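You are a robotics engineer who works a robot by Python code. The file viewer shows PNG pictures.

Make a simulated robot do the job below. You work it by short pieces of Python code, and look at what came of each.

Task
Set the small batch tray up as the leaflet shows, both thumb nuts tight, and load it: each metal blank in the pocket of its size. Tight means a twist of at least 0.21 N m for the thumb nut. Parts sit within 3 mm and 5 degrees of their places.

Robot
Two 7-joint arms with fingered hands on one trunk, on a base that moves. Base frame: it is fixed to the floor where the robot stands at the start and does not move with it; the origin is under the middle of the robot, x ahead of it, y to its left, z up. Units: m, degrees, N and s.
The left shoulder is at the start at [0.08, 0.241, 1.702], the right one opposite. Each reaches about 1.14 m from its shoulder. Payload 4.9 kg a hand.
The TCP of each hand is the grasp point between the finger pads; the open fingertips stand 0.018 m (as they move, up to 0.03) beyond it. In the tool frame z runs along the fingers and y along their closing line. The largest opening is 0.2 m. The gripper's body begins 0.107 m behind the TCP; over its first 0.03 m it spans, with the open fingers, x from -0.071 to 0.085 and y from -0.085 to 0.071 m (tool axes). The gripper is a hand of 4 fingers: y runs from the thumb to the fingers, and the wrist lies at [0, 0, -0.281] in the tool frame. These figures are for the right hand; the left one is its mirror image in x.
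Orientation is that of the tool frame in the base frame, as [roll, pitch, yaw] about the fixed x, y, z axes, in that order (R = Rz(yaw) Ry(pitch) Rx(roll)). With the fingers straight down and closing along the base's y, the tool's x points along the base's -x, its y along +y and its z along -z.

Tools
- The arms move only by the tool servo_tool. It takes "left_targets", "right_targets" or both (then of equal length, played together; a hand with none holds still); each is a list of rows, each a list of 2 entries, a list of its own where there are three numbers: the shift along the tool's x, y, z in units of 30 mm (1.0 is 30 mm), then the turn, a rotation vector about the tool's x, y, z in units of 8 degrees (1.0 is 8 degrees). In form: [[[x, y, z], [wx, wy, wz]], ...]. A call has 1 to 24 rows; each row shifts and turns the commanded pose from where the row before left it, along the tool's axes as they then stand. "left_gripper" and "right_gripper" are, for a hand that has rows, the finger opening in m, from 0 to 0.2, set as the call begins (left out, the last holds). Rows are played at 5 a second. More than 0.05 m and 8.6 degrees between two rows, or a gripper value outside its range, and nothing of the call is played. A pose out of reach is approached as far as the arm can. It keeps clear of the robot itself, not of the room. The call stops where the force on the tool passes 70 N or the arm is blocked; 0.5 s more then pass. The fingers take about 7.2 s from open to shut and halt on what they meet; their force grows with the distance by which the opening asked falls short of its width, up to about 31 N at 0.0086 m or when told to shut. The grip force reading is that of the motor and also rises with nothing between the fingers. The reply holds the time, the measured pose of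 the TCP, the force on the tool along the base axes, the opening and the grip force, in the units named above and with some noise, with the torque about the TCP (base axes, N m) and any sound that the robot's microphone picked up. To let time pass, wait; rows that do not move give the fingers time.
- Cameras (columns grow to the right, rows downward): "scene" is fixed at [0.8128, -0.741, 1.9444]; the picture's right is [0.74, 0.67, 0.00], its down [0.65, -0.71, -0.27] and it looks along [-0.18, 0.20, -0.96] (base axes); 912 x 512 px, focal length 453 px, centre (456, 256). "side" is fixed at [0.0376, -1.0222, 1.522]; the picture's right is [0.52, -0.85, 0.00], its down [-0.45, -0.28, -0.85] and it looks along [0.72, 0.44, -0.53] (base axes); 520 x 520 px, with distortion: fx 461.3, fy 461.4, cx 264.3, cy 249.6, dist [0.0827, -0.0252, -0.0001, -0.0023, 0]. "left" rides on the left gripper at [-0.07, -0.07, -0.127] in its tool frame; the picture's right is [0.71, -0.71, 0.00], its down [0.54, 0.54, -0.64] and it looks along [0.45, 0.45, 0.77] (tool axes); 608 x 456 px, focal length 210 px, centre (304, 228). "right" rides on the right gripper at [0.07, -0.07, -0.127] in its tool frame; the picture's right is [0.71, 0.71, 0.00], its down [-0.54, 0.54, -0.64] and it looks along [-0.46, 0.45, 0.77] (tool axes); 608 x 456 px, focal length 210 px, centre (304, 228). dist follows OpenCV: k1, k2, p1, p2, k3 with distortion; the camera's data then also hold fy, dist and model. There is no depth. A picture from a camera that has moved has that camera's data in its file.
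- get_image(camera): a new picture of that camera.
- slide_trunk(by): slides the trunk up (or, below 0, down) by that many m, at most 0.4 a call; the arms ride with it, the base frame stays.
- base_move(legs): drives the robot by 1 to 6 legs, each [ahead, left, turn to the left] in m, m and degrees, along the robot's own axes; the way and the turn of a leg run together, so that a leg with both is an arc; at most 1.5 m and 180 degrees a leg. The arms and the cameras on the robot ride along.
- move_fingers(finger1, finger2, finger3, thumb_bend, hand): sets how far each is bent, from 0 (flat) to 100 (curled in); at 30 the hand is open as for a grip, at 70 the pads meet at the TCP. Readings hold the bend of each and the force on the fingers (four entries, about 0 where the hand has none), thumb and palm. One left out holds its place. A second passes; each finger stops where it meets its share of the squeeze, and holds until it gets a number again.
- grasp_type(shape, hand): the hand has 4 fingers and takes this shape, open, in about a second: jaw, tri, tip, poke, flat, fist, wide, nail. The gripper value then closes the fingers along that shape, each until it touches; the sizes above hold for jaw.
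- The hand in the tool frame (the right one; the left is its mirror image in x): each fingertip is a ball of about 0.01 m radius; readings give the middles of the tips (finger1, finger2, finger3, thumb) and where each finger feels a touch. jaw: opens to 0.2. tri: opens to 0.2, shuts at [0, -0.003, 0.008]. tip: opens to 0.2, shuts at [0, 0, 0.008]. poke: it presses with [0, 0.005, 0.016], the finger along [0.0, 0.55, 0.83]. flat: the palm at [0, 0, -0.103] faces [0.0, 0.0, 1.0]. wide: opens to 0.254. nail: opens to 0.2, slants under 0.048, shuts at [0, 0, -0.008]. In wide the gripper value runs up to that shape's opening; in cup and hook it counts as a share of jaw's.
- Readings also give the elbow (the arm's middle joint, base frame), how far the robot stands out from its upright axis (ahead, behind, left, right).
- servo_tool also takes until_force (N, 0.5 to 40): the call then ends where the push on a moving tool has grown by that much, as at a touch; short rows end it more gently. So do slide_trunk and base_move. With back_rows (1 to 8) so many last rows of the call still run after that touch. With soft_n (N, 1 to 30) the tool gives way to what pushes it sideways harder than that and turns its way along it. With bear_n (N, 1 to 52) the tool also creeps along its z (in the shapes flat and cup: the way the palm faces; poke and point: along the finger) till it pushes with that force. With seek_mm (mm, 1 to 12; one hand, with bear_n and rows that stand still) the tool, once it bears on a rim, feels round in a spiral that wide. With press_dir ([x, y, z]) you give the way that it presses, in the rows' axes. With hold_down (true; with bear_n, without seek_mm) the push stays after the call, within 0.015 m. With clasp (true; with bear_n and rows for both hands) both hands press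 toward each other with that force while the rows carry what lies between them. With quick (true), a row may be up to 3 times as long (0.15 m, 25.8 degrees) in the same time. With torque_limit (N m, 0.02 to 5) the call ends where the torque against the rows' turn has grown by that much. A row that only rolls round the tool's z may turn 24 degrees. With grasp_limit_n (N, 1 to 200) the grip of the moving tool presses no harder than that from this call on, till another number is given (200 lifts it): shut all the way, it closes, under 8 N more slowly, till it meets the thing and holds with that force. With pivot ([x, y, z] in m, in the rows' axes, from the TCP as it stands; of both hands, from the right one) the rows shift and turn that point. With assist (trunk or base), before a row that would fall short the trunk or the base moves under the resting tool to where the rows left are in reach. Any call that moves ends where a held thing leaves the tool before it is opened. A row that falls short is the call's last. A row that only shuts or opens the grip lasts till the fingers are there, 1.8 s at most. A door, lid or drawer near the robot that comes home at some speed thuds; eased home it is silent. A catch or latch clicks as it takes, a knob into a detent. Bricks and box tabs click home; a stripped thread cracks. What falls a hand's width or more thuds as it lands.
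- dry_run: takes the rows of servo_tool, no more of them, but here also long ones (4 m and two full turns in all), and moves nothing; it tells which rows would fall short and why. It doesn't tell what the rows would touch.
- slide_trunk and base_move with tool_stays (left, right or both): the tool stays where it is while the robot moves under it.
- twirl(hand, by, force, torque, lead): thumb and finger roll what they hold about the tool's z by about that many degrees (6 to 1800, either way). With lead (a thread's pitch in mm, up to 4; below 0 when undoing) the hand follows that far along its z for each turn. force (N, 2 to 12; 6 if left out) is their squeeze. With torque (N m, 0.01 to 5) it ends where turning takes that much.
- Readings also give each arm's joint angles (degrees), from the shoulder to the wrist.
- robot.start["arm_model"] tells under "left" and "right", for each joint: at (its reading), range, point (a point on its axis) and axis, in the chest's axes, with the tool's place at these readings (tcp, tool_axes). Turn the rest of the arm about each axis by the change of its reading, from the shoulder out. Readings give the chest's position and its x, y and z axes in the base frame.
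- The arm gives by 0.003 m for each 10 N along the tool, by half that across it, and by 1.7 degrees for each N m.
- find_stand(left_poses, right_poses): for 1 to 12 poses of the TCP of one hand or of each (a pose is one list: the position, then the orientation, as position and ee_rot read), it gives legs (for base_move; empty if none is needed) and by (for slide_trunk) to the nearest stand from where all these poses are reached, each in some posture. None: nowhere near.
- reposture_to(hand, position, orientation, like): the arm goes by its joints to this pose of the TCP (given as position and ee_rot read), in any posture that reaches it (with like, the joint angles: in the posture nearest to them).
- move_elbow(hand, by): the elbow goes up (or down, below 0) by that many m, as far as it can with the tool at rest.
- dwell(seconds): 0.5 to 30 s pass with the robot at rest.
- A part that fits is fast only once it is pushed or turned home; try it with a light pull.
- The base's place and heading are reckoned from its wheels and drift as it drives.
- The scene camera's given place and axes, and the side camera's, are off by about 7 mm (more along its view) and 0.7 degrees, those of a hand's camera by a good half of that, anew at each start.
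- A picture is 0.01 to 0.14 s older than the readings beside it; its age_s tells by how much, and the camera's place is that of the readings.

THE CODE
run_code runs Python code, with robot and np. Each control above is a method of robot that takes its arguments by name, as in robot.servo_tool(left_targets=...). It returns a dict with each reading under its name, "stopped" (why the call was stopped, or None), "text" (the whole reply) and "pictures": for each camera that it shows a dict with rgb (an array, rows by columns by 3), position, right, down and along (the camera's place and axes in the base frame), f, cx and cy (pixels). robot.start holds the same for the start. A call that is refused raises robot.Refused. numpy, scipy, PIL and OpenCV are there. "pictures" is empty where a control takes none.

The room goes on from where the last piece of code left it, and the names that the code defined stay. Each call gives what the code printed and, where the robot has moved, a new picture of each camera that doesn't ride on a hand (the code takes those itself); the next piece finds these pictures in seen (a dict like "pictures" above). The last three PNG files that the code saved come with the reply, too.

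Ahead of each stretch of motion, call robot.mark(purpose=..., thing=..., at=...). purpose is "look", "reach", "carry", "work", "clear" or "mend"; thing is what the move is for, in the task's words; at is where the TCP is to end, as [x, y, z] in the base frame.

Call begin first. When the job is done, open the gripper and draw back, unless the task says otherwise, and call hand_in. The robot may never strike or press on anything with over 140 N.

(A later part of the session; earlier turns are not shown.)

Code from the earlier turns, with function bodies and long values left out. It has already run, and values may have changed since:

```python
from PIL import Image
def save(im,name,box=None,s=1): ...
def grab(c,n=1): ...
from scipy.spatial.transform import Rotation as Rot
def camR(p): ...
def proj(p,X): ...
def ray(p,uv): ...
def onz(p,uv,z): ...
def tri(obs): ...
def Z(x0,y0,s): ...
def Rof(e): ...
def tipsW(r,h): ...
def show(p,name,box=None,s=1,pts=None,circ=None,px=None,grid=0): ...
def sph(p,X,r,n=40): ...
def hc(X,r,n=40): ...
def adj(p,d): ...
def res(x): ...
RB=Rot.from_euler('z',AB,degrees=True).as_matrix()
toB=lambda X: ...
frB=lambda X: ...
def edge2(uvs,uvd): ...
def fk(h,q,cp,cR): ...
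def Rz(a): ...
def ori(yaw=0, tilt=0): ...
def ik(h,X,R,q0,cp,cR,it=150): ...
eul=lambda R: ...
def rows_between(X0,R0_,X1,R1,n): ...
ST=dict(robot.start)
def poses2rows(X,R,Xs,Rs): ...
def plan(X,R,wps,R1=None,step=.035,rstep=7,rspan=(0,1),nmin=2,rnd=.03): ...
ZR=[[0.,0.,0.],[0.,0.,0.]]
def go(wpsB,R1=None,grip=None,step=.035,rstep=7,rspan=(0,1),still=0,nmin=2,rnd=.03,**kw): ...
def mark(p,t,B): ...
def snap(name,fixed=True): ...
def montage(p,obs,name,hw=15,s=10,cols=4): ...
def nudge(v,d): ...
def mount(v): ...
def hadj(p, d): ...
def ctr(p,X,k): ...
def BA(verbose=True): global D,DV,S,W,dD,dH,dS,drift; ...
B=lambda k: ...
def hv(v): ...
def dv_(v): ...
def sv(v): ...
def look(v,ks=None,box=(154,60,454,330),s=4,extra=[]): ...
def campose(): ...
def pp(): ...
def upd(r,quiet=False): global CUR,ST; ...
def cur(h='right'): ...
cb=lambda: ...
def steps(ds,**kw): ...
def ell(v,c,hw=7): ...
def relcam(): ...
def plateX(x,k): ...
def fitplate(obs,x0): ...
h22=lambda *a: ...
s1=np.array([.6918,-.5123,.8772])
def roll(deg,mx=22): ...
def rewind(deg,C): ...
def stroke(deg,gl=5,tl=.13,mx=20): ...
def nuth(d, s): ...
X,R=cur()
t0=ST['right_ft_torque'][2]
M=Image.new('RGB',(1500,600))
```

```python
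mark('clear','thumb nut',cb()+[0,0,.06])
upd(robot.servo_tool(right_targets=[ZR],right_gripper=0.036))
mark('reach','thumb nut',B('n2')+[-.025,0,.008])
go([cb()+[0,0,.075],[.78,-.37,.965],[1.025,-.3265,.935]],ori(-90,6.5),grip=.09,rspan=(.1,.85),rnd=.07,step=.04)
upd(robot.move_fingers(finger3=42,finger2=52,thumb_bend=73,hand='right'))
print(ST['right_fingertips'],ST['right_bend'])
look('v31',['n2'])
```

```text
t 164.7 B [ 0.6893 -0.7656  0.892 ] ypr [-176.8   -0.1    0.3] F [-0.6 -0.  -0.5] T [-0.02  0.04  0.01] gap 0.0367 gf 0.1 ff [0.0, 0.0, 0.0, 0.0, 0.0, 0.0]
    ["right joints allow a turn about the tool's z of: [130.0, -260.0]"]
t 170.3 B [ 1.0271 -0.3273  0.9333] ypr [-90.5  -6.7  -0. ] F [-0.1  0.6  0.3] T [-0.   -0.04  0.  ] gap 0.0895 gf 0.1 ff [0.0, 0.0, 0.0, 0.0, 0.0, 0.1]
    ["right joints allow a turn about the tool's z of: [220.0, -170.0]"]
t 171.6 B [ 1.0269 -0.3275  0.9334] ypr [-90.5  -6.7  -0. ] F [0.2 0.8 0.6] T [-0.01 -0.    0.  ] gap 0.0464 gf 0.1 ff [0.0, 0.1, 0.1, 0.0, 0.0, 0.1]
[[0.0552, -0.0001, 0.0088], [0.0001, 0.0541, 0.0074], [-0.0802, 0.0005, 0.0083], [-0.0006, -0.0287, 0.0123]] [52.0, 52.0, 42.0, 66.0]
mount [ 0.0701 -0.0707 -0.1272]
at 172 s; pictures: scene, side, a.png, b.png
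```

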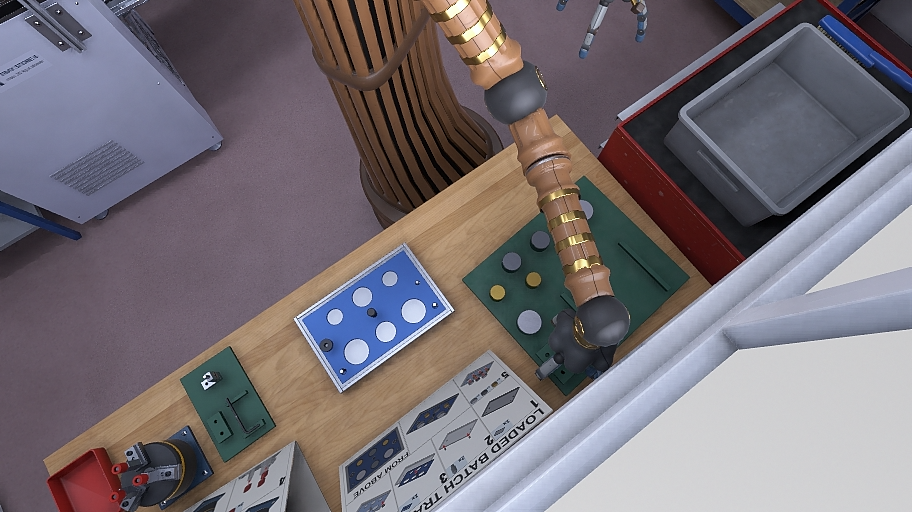

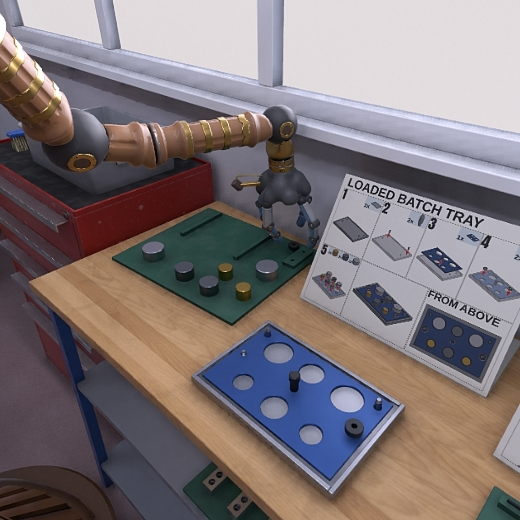

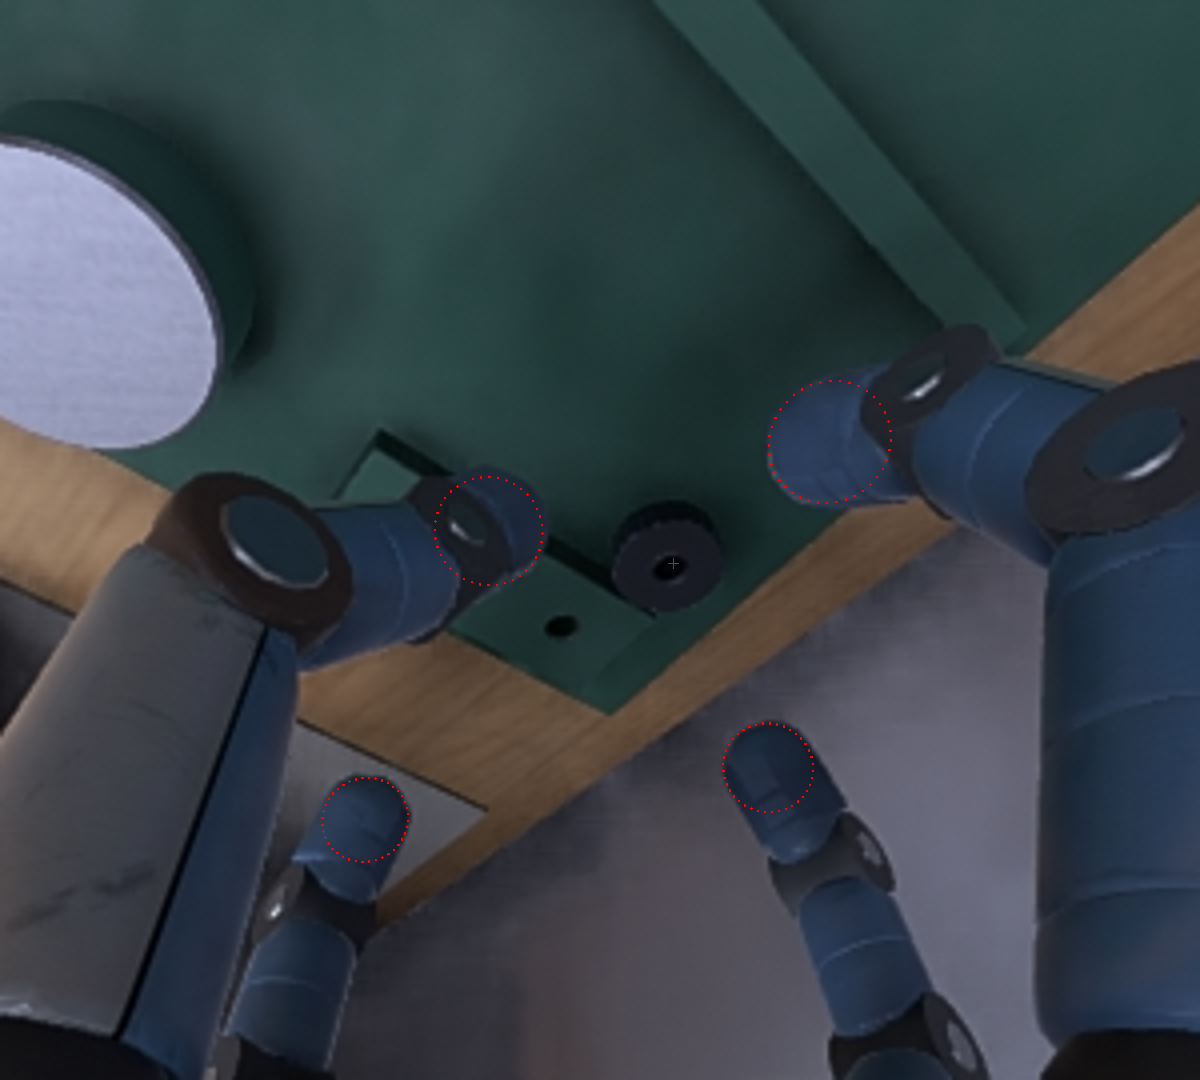

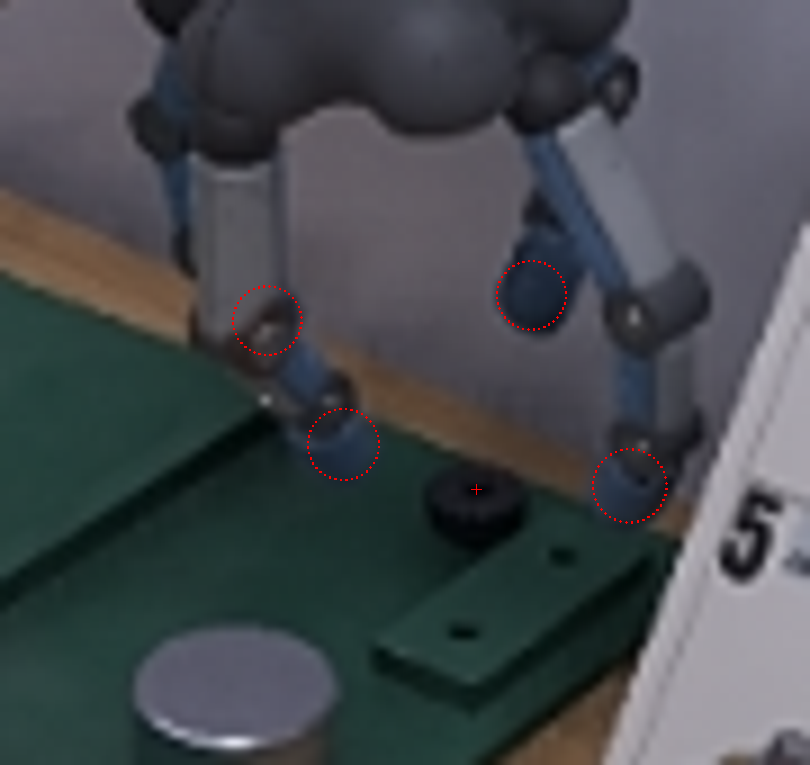

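```python
upd(robot.dwell(seconds=0.5))
print(ST['right_fingertips'],ST['right_bend'])
print(toB(tipsW(ST,'right')))
look('v32',['n2'])
```

```text
t 172.1 B [ 1.0269 -0.3275  0.9334] ypr [-90.5  -6.7  -0. ] F [0.8 0.6 0. ] T [-0.   -0.03  0.02] gap 0.0398 gf 0.0 ff [0.1, 0.0, 0.0, 0.0, 0.1, 0.1]
[[0.0552, -0.0001, 0.0088], [0.0001, 0.0541, 0.0074], [-0.0802, 0.0005, 0.0083], [0.0, -0.0063, 0.006]] [52.0, 52.0, 42.0, 71.0]
[[ 1.0286 -0.2723  0.9245]
 [ 1.0817 -0.3279  0.9322]
 [ 1.0278 -0.4077  0.9249]
 [ 1.0216 -0.3274  0.9265]]
mount [ 0.0701 -0.0707 -0.1273]
at 172 s; pictures: scene, side, a.png, b.png
```

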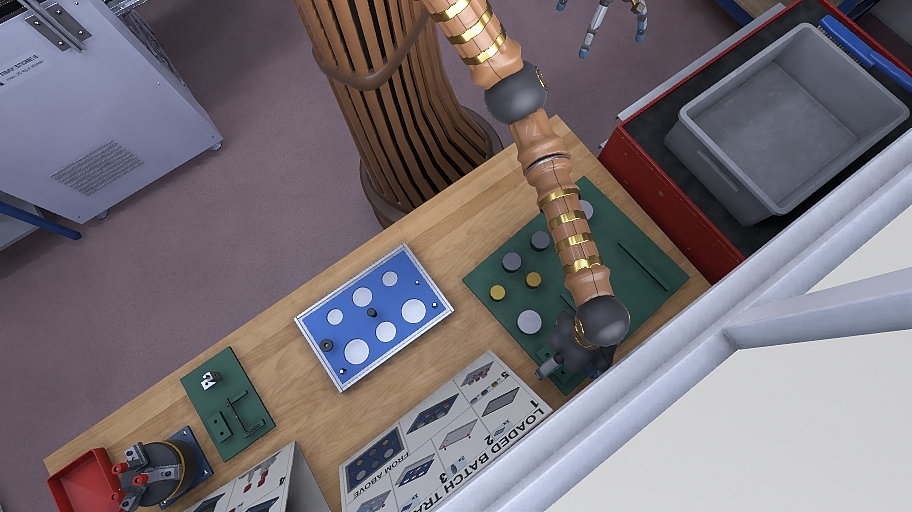

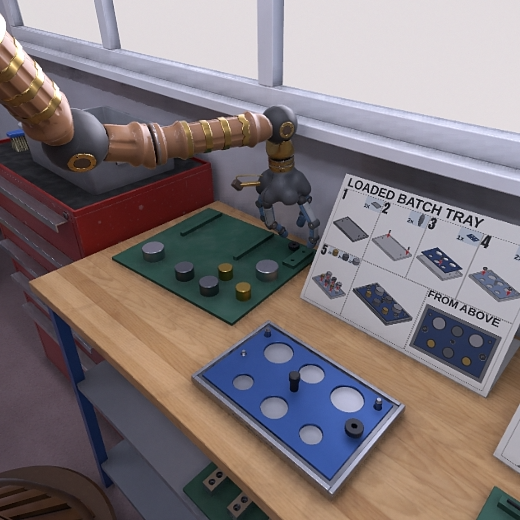

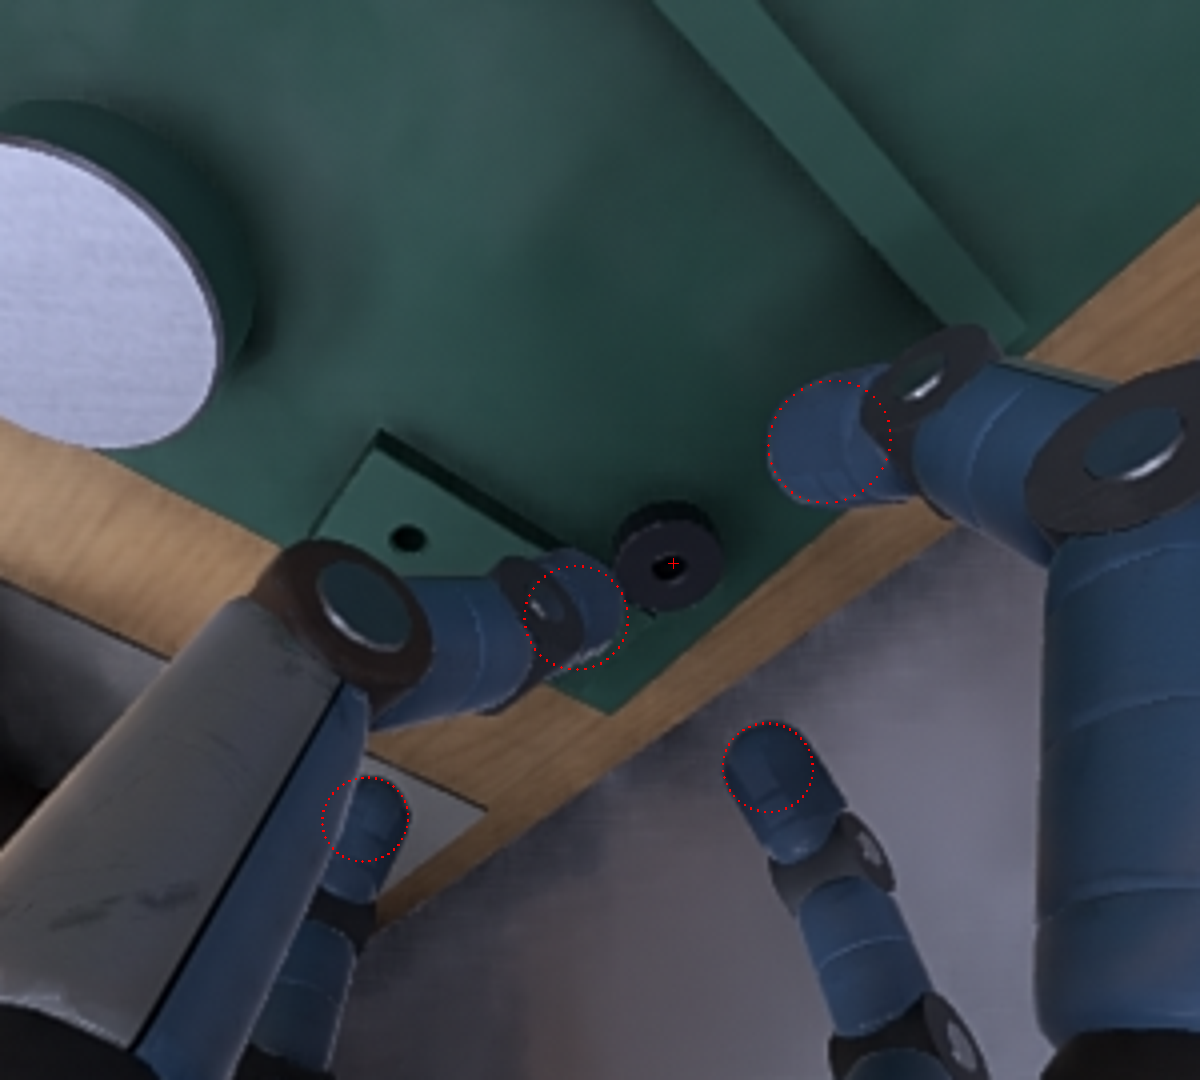

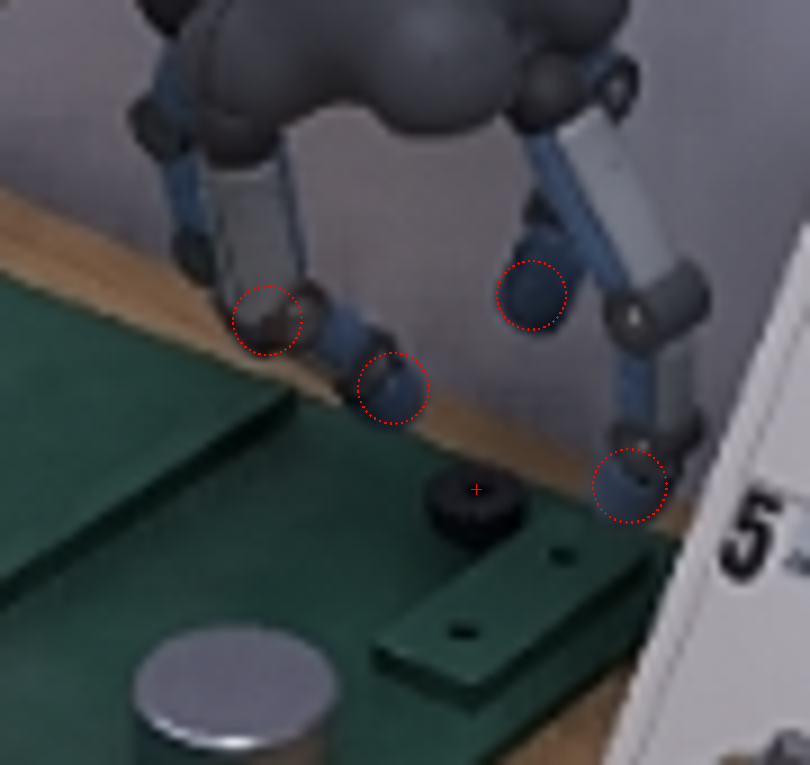

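```python
zz=Z(154,60,4);k=toB(onz(relcam(),zz(669,568),.8752));print(k,B('n2'))
N2=(k+B('n2'))/2
RN=RB@Rot.from_euler('x',2,degrees=True).as_matrix()@RB.T@ori(-90,6.3)
go([[N2[0]-.026,N2[1],.900]],RN,step=.012,still=1)
print(ST['right_fingertips'],ST['right_bend']);print(toB(tipsW(ST,'right')))
look('v33',['n2'])
```

```text
[ 1.0608 -0.3281  0.8752] [ 1.0608 -0.3267  0.8748]
t 173.6 B [ 1.0344 -0.3278  0.901 ] ypr [-89.9  -6.2   1.7] F [ 0.3 -0.3 -0.3] T [ 0.02  0.01 -0.01] gap 0.0404 gf 0.1 ff [0.0, 0.0, 0.1, 0.1, 0.0, 0.0]
    ["right joints allow a turn about the tool's z of: [220.0, -170.0]"]
[[0.0552, -0.0001, 0.0088], [0.0001, 0.0541, 0.0074], [-0.0802, 0.0005, 0.0083], [0.0001, 0.0012, 0.0003]] [52.0, 52.0, 42.0, 76.0]
[[ 1.0359 -0.2728  0.8938]
 [ 1.0896 -0.3281  0.8995]
 [ 1.0365 -0.4082  0.8903]
 [ 1.0363 -0.3282  0.9007]]
mount [ 0.0707 -0.0711 -0.1275]
at 174 s; pictures: scene, side, a.png, b.png
```

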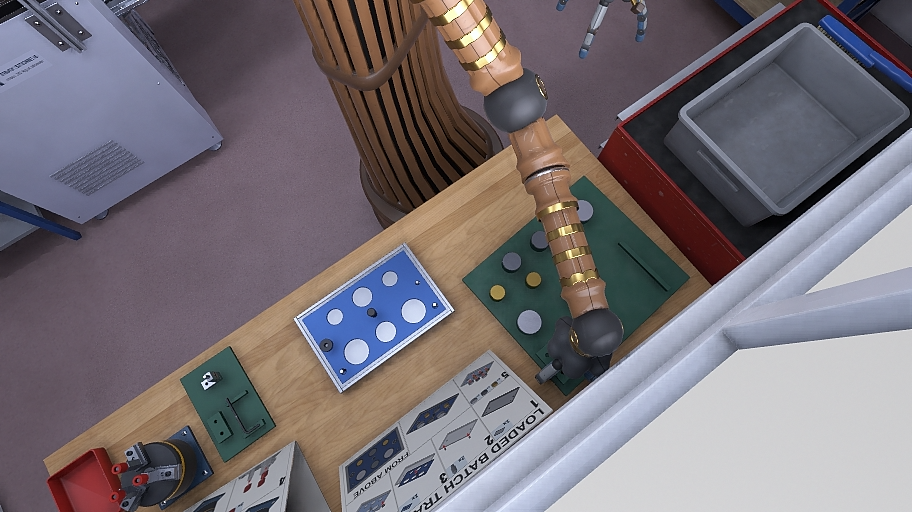

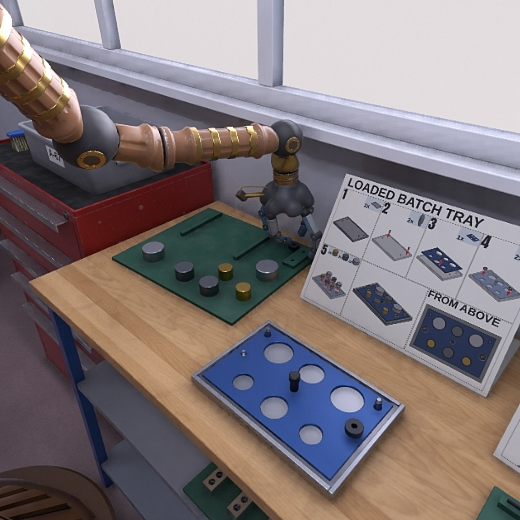

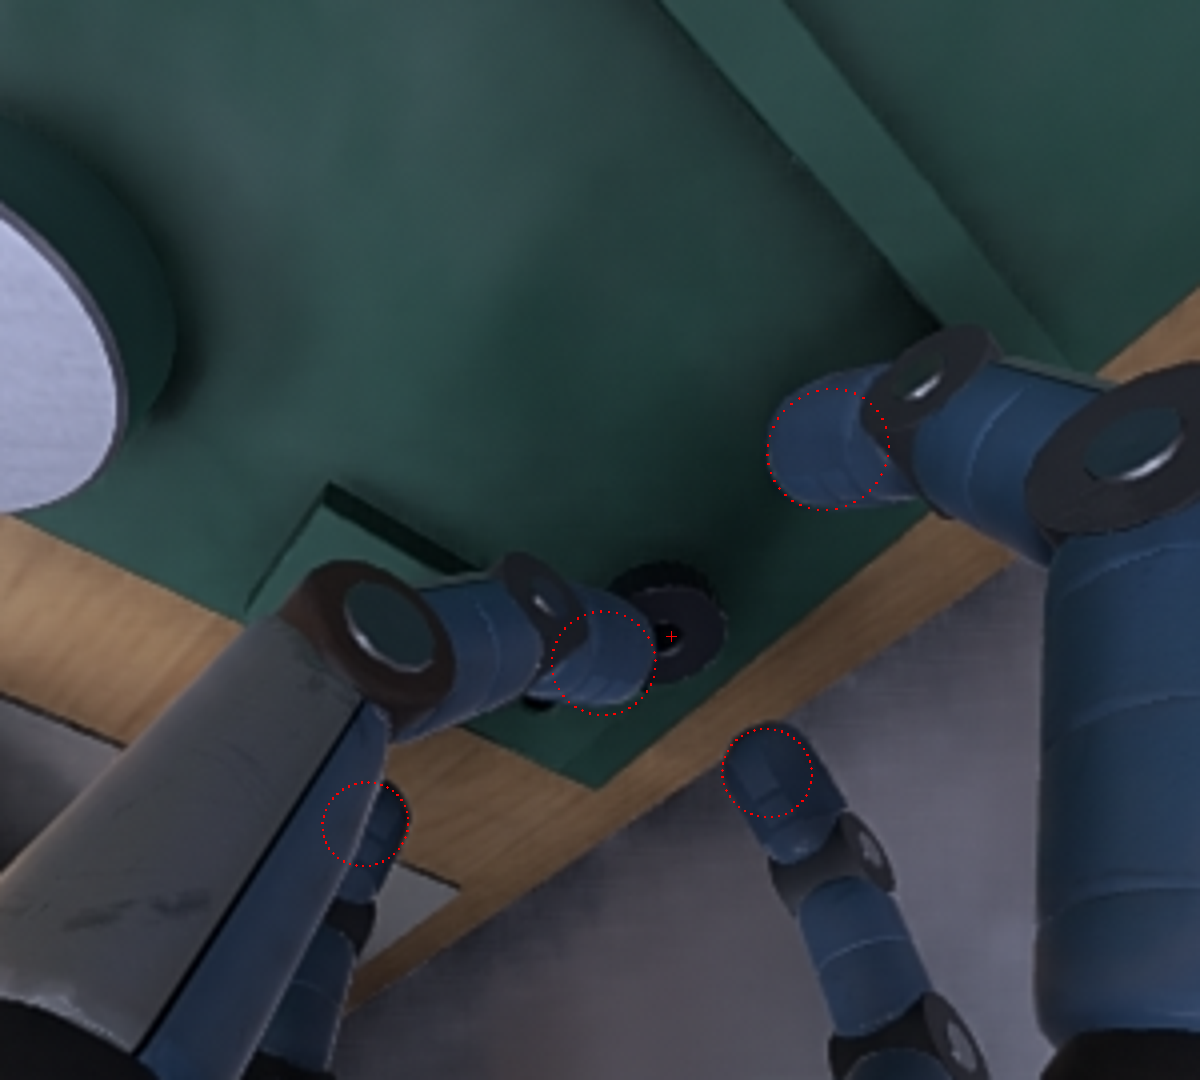

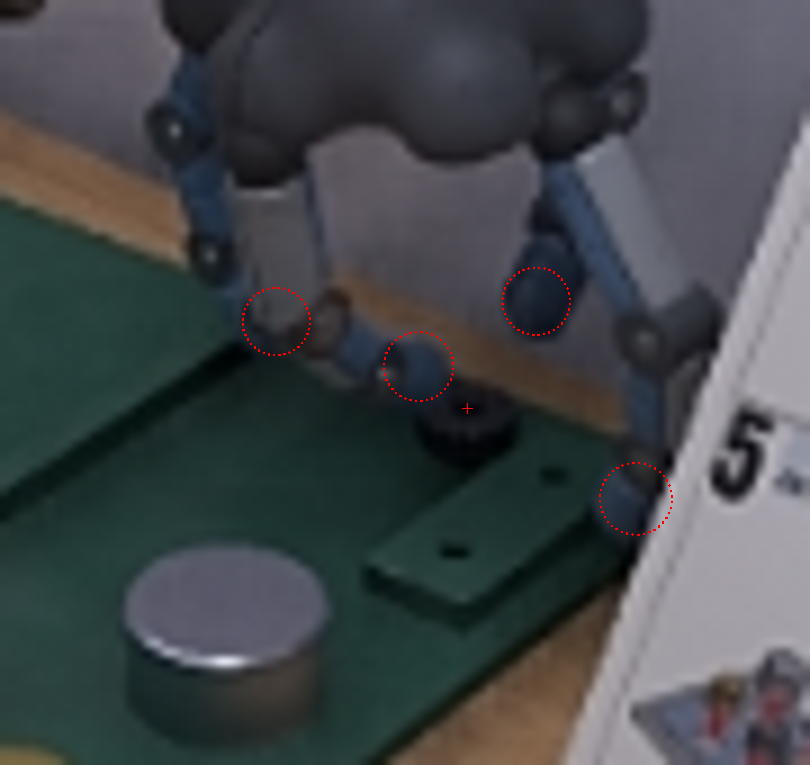

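```python
upd(robot.move_fingers(thumb_bend=71,hand='right'))
T=toB(tipsW(ST,'right'));print(ST['right_fingertips'],ST['right_bend']);print(T)
Tt=np.array(ST['right_fingertips']);mid=toB(cur()[0]+cur()[1]@((Tt[1]+Tt[3])/2));e=N2-mid;print(e)
if np.linalg.norm(Tt[1]-Tt[3])>.056 and abs(e[0])<.005:
    steps([[e[0],e[1],-.004]]+[[0,0,-.003]]*4+[[0,0,-.002]]*4,until_force=3,grasp_limit_n=9)
    print(ST['right_fingertips'],ST['right_bend']);print(toB(tipsW(ST,'right')))
look('v34',['n2'])
```

```text
t 174.5 B [ 1.0345 -0.3278  0.901 ] ypr [-89.9  -6.2   1.7] F [-0.3  1.  -0.2] T [-0.01  0.01  0.01] gap 0.04 gf 0.1 ff [0.0, 0.0, 0.0, 0.1, 0.1, 0.0]
[[0.0552, -0.0001, 0.0088], [0.0001, 0.0541, 0.0074], [-0.0802, 0.0005, 0.0083], [-0.0002, -0.0035, 0.003]] [52.0, 52.0, 42.0, 71.0]
[[ 1.036  -0.2728  0.8938]
 [ 1.0897 -0.3281  0.8995]
 [ 1.0366 -0.4082  0.8903]
 [ 1.032  -0.3283  0.8975]]
[ 0.0006  0.0003 -0.0236]
t 176.6 B [ 1.0355 -0.3279  0.8782] ypr [-89.9  -6.2   1.8] F [-0.3  0.8  0.7] T [ 0.06 -0.02  0.  ] gap 0.0399 gf 0.4 ff [0.6, 0.0, 0.1, 0.0, 0.0, 0.0]
    ['right_touch: [[0.0545, -0.0061, 0.0202], -, -, -]', "right joints allow a turn about the tool's z of: [210.0, -170.0]"]
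[[0.0552, -0.0001, 0.0088], [0.0001, 0.0541, 0.0074], [-0.0802, 0.0005, 0.0083], [-0.0002, -0.0021, 0.001]] [52.0, 52.0, 42.0, 71.0]
[[ 1.0361 -0.2726  0.8707]
 [ 1.09   -0.3278  0.8762]
 [ 1.037  -0.408   0.867 ]
 [ 1.0334 -0.3283  0.8765]]
mount [ 0.0706 -0.0693 -0.128 ]
at 177 s; pictures: scene, side, a.png, b.png
```

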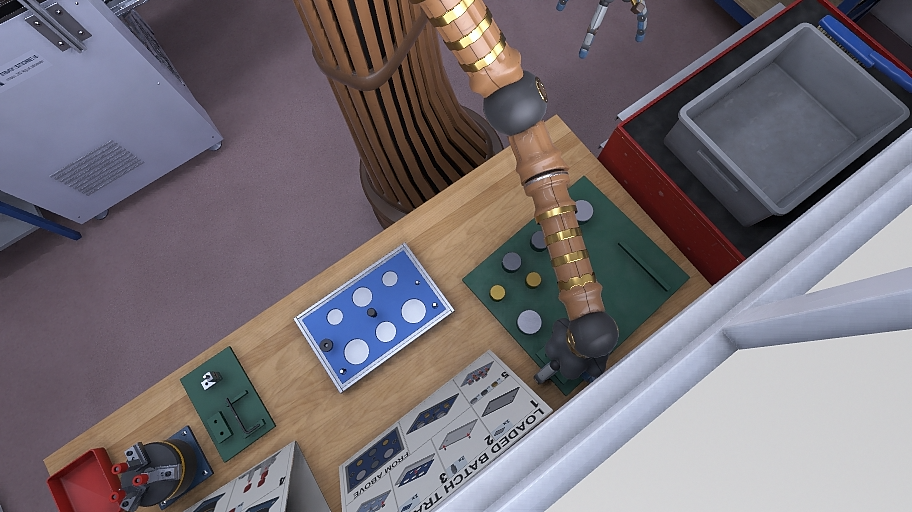

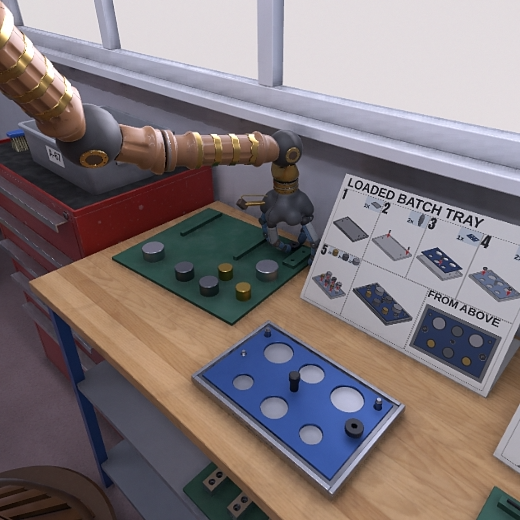

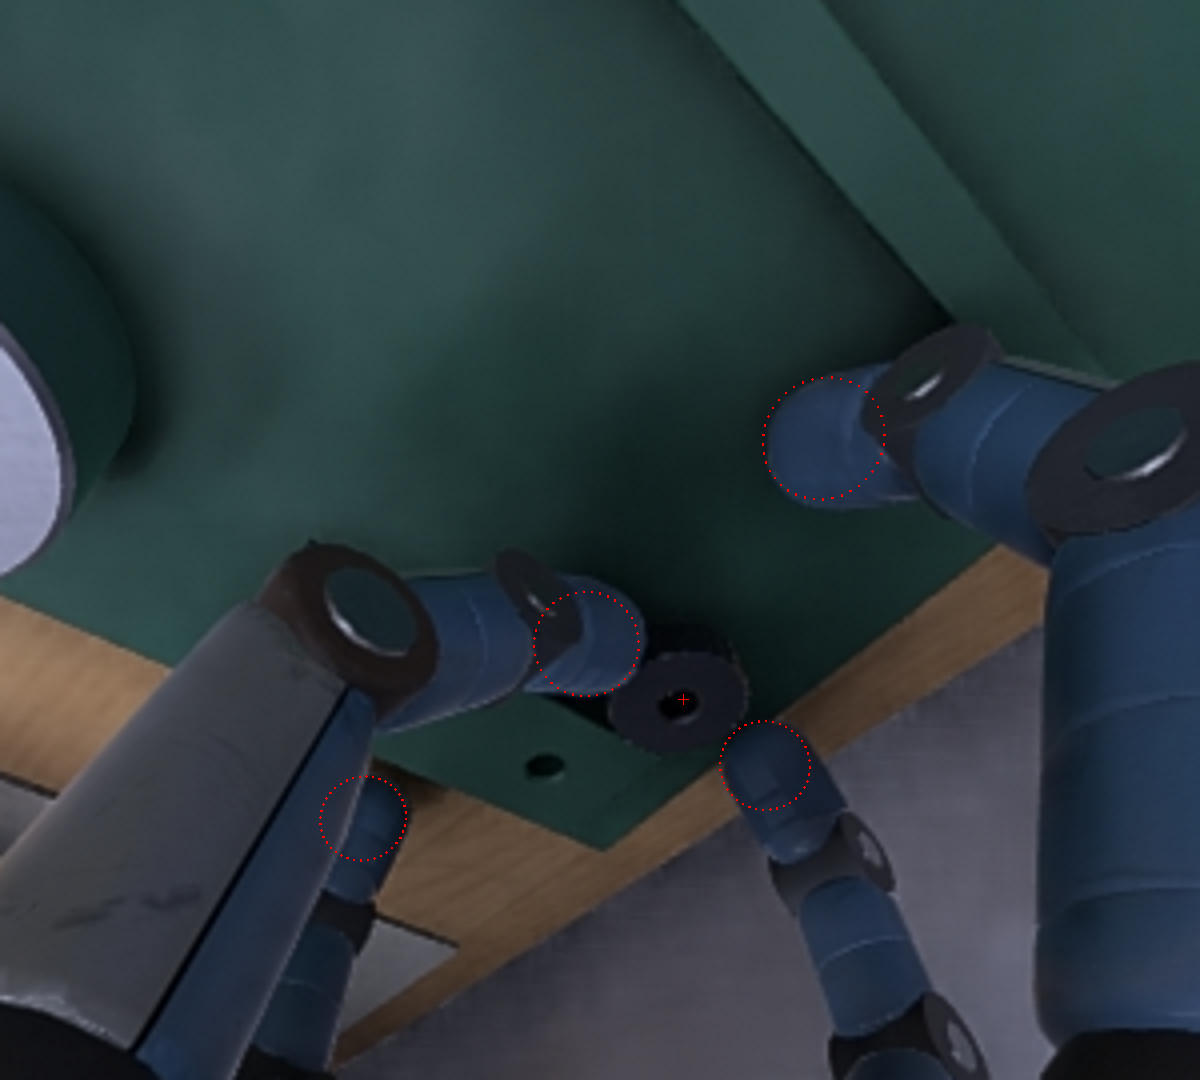

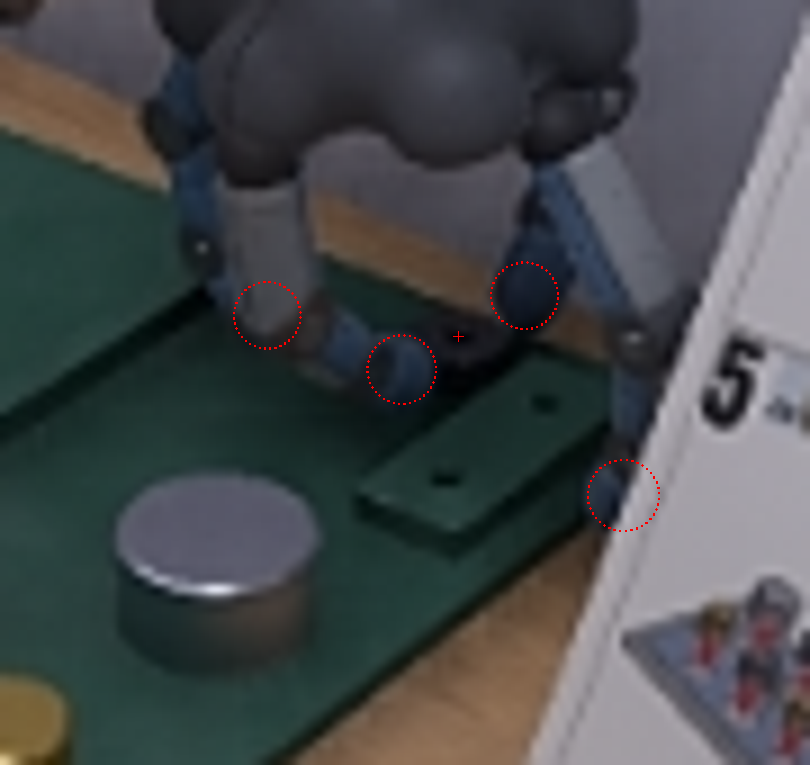

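```python
upd(robot.move_fingers(finger2=58,hand='right'))
print(ST['right_fingertips'],ST['right_bend']);print(toB(tipsW(ST,'right')))
look('v35',['n2'],box=(260,180,380,290),s=9)
```

```text
t 177.8 B [ 1.0353 -0.3281  0.8781] ypr [-89.9  -6.2   1.9] F [ 0.9 -0.1  1.2] T [ 0.08 -0.   -0.01] gap 0.0404 gf 1.8 ff [1.4, 1.2, 0.1, 0.0, 0.7, 0.0]
    ['right_touch: [[0.0544, -0.0056, 0.0195], [-0.0003, 0.0345, 0.0079], -, [0.0015, 0.0061, 0.003]]']
[[0.0552, -0.0001, 0.0088], [0.0006, 0.0446, 0.0084], [-0.0802, 0.0005, 0.0083], [-0.0002, -0.0021, 0.001]] [52.0, 56.0, 42.0, 71.0]
[[ 1.0359 -0.2729  0.8707]
 [ 1.0804 -0.3275  0.8741]
 [ 1.0368 -0.4082  0.8667]
 [ 1.0332 -0.3285  0.8764]]
mount [ 0.0707 -0.0693 -0.128 ]
at 178 s; pictures: scene, side, a.png, b.png
```

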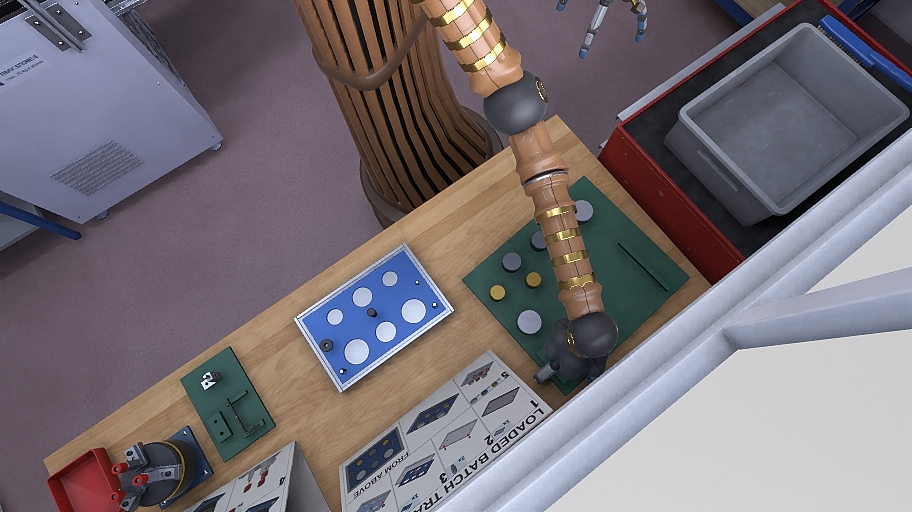

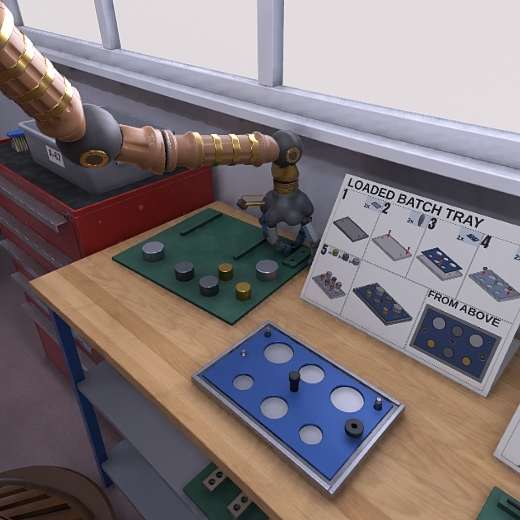

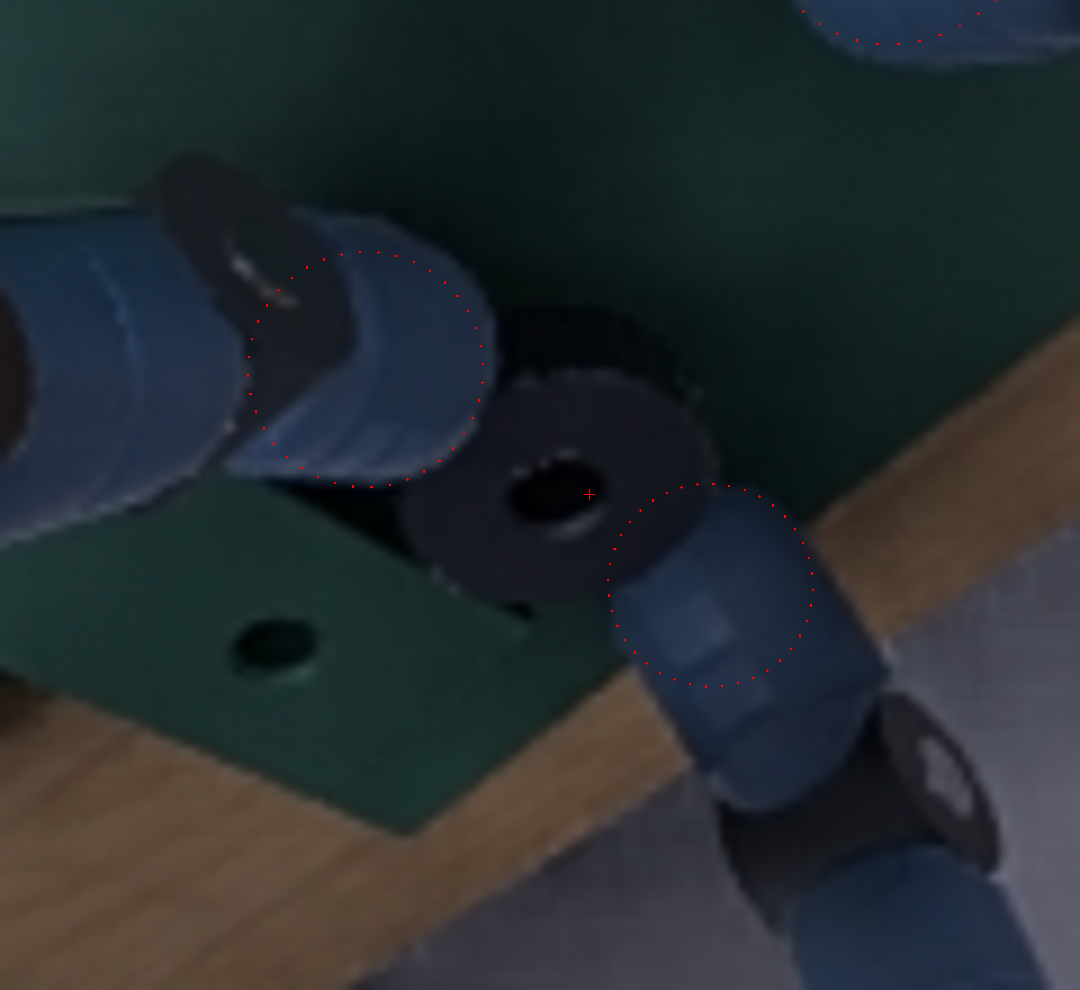

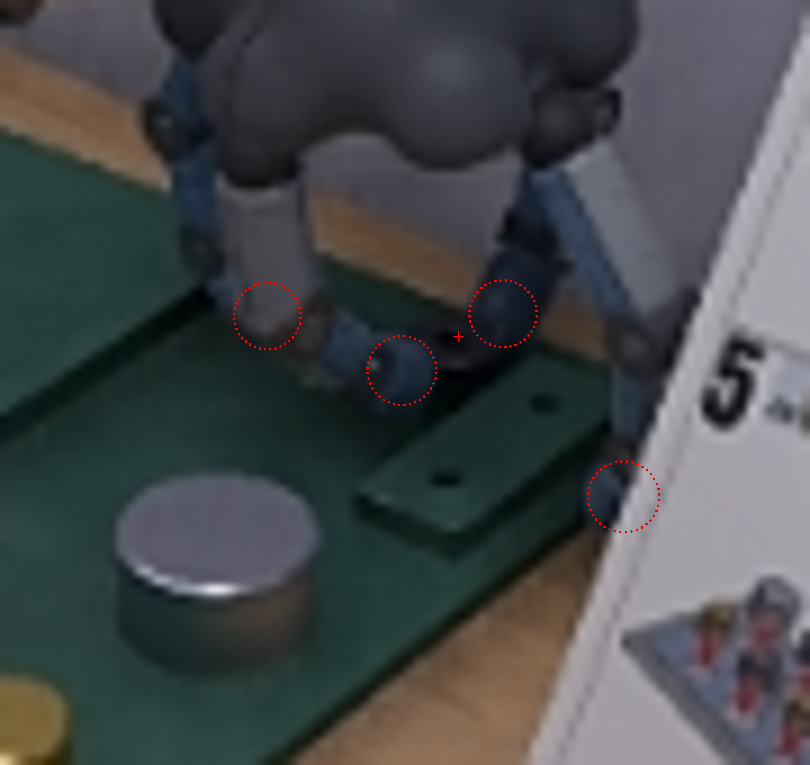

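```python
upd(robot.dwell(seconds=0.8))
print(ST['right_fingertips'],ST['right_bend'])
ff=ST['right_finger forces']
if min(ff[1],ff[4])>1.5:
    G5=cur();snap('v36')
    mark('carry','thumb nut',s1+[-.021,0,.02])
    go([cb()+[0,.001,.012],cb()+[-.008,.003,.04]],step=.008)
    print(ST['right_fingertips'],ST['right_bend'])
look('v37',['n2'],box=(260,180,380,290),s=9)
```

```text
t 178.6 B [ 1.0352 -0.3281  0.878 ] ypr [-89.9  -6.1   1.9] F [-0.   1.1  1. ] T [0.1  0.02 0.  ] gap 0.0401 gf 4.1 ff [1.8, 3.2, 0.0, 0.0, 3.2, 0.1]
    ['right_touch: [[0.054, -0.0049, 0.0208], [0.0003, 0.0351, 0.007], -, [0.0011, 0.007, 0.0021]]']
[[0.0552, -0.0001, 0.0088], [0.0018, 0.0431, 0.0076], [-0.0802, 0.0005, 0.0083], [0.0001, -0.0011, 0.0001]] [52.0, 57.0, 42.0, 74.0]
t 179.6 B [ 1.0311 -0.3263  0.9014] ypr [-89.9  -6.3   1.7] F [-0.4 -0.1  0.1] T [-0.04  0.01  0.03] gap 0.0402 gf 0.0 ff [0.1, 0.0, 0.1, 0.0, 0.1, 0.0]
    ["right joints allow a turn about the tool's z of: [220.0, -170.0]", 'stopped in row 5 (right hand): the held thing left the tool; the commanded pose is now the measured one']
[[0.0552, -0.0001, 0.0088], [-0.001, 0.0421, 0.0081], [-0.0802, 0.0005, 0.0083], [-0.0003, -0.0019, -0.0004]] [52.0, 57.0, 42.0, 71.0]
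mount [ 0.0698 -0.0704 -0.126 ]
at 180 s; pictures: scene, side, a.png, b.png
```

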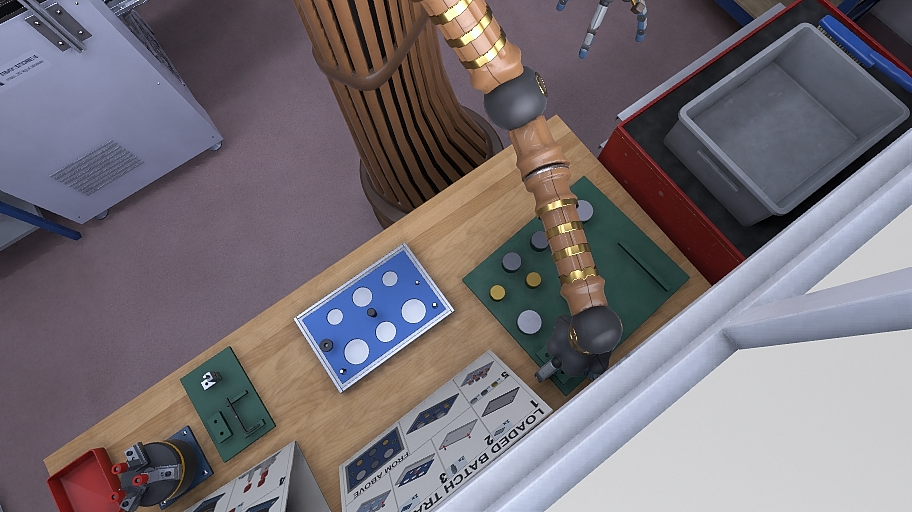

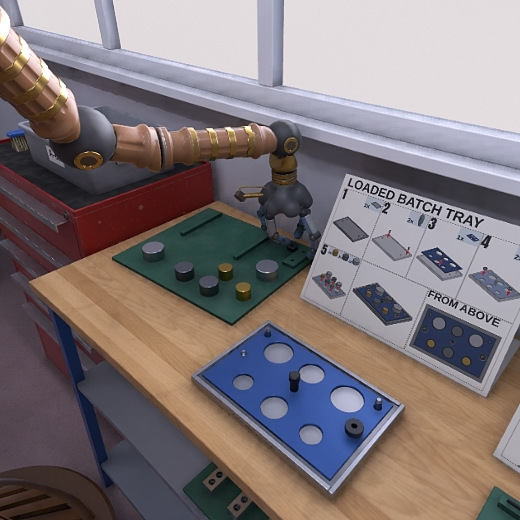

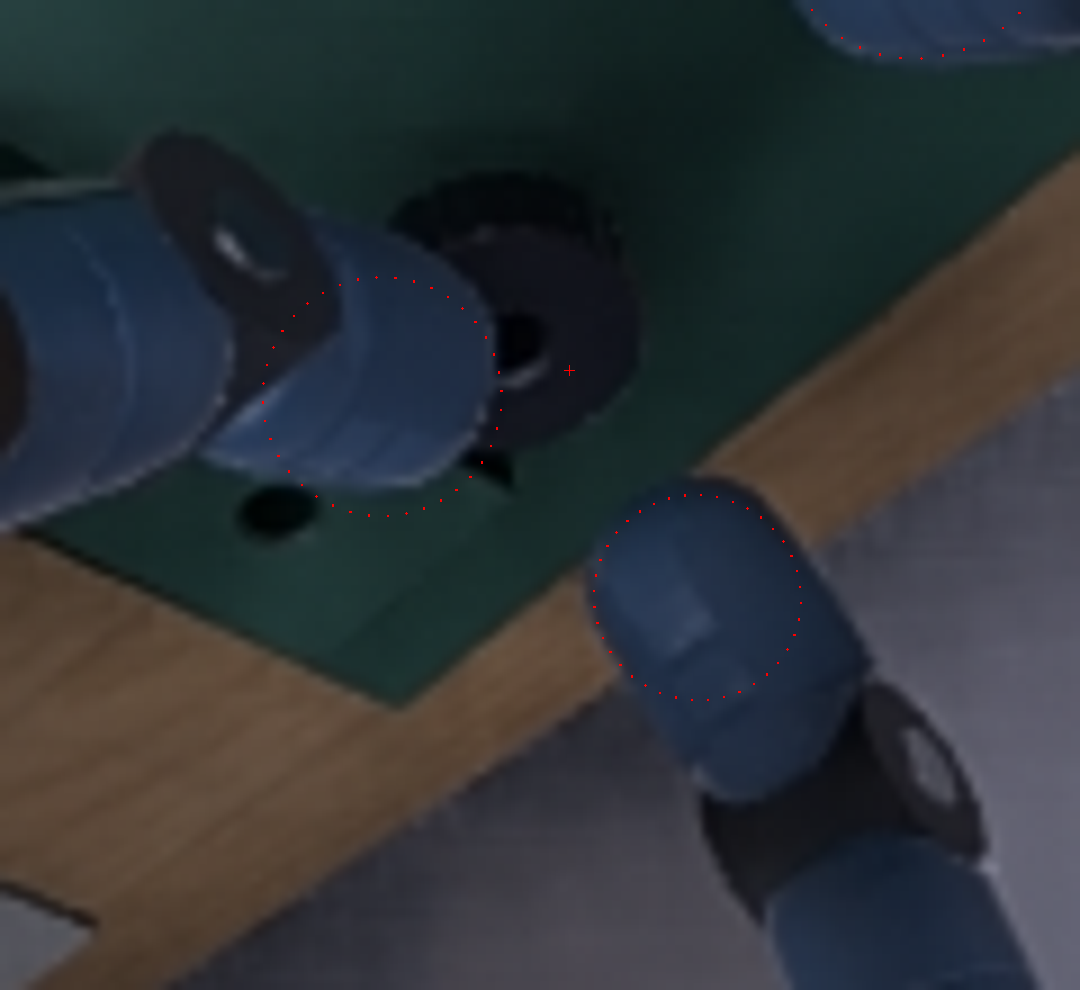

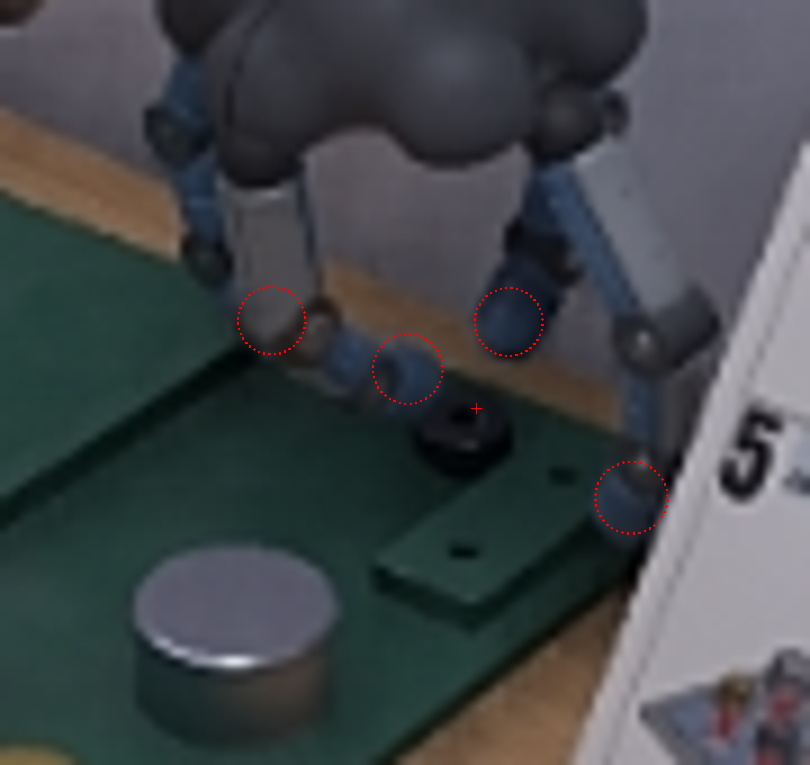

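```python
zz=Z(260,180,9);N2=toB(onz(relcam(),zz(505,347),.8752));print(N2)
mark('mend','thumb nut',[N2[0]-.0185,N2[1],.8805])
upd(robot.move_fingers(thumb_bend=69,finger2=55,hand='right'))
print(ST['right_fingertips'],ST['right_bend'])
Tt=np.array(ST['right_fingertips']);mid=toB(cur()[0]+cur()[1]@((Tt[1]+Tt[3])/2));e=N2-mid;print(e)
look('v38',['n2'],box=(260,180,380,290),s=9)
```

```text
[ 1.0538 -0.3288  0.8752]
t 180.7 B [ 1.0314 -0.326   0.9011] ypr [-89.9  -6.2   1.7] F [-1.1  0.2 -0.6] T [ 0.   -0.01 -0.02] gap 0.0408 gf 0.0 ff [0.1, 0.1, 0.1, 0.0, 0.1, 0.1]
[[0.0552, -0.0001, 0.0088], [-0.0003, 0.0469, 0.0079], [-0.0802, 0.0005, 0.0083], [-0.0005, -0.0058, -0.0005]] [52.0, 55.0, 42.0, 70.0]
[ 0.0015 -0.0024 -0.0244]
mount [ 0.0697 -0.0704 -0.1262]
at 181 s; pictures: scene, side, a.png, b.png
```

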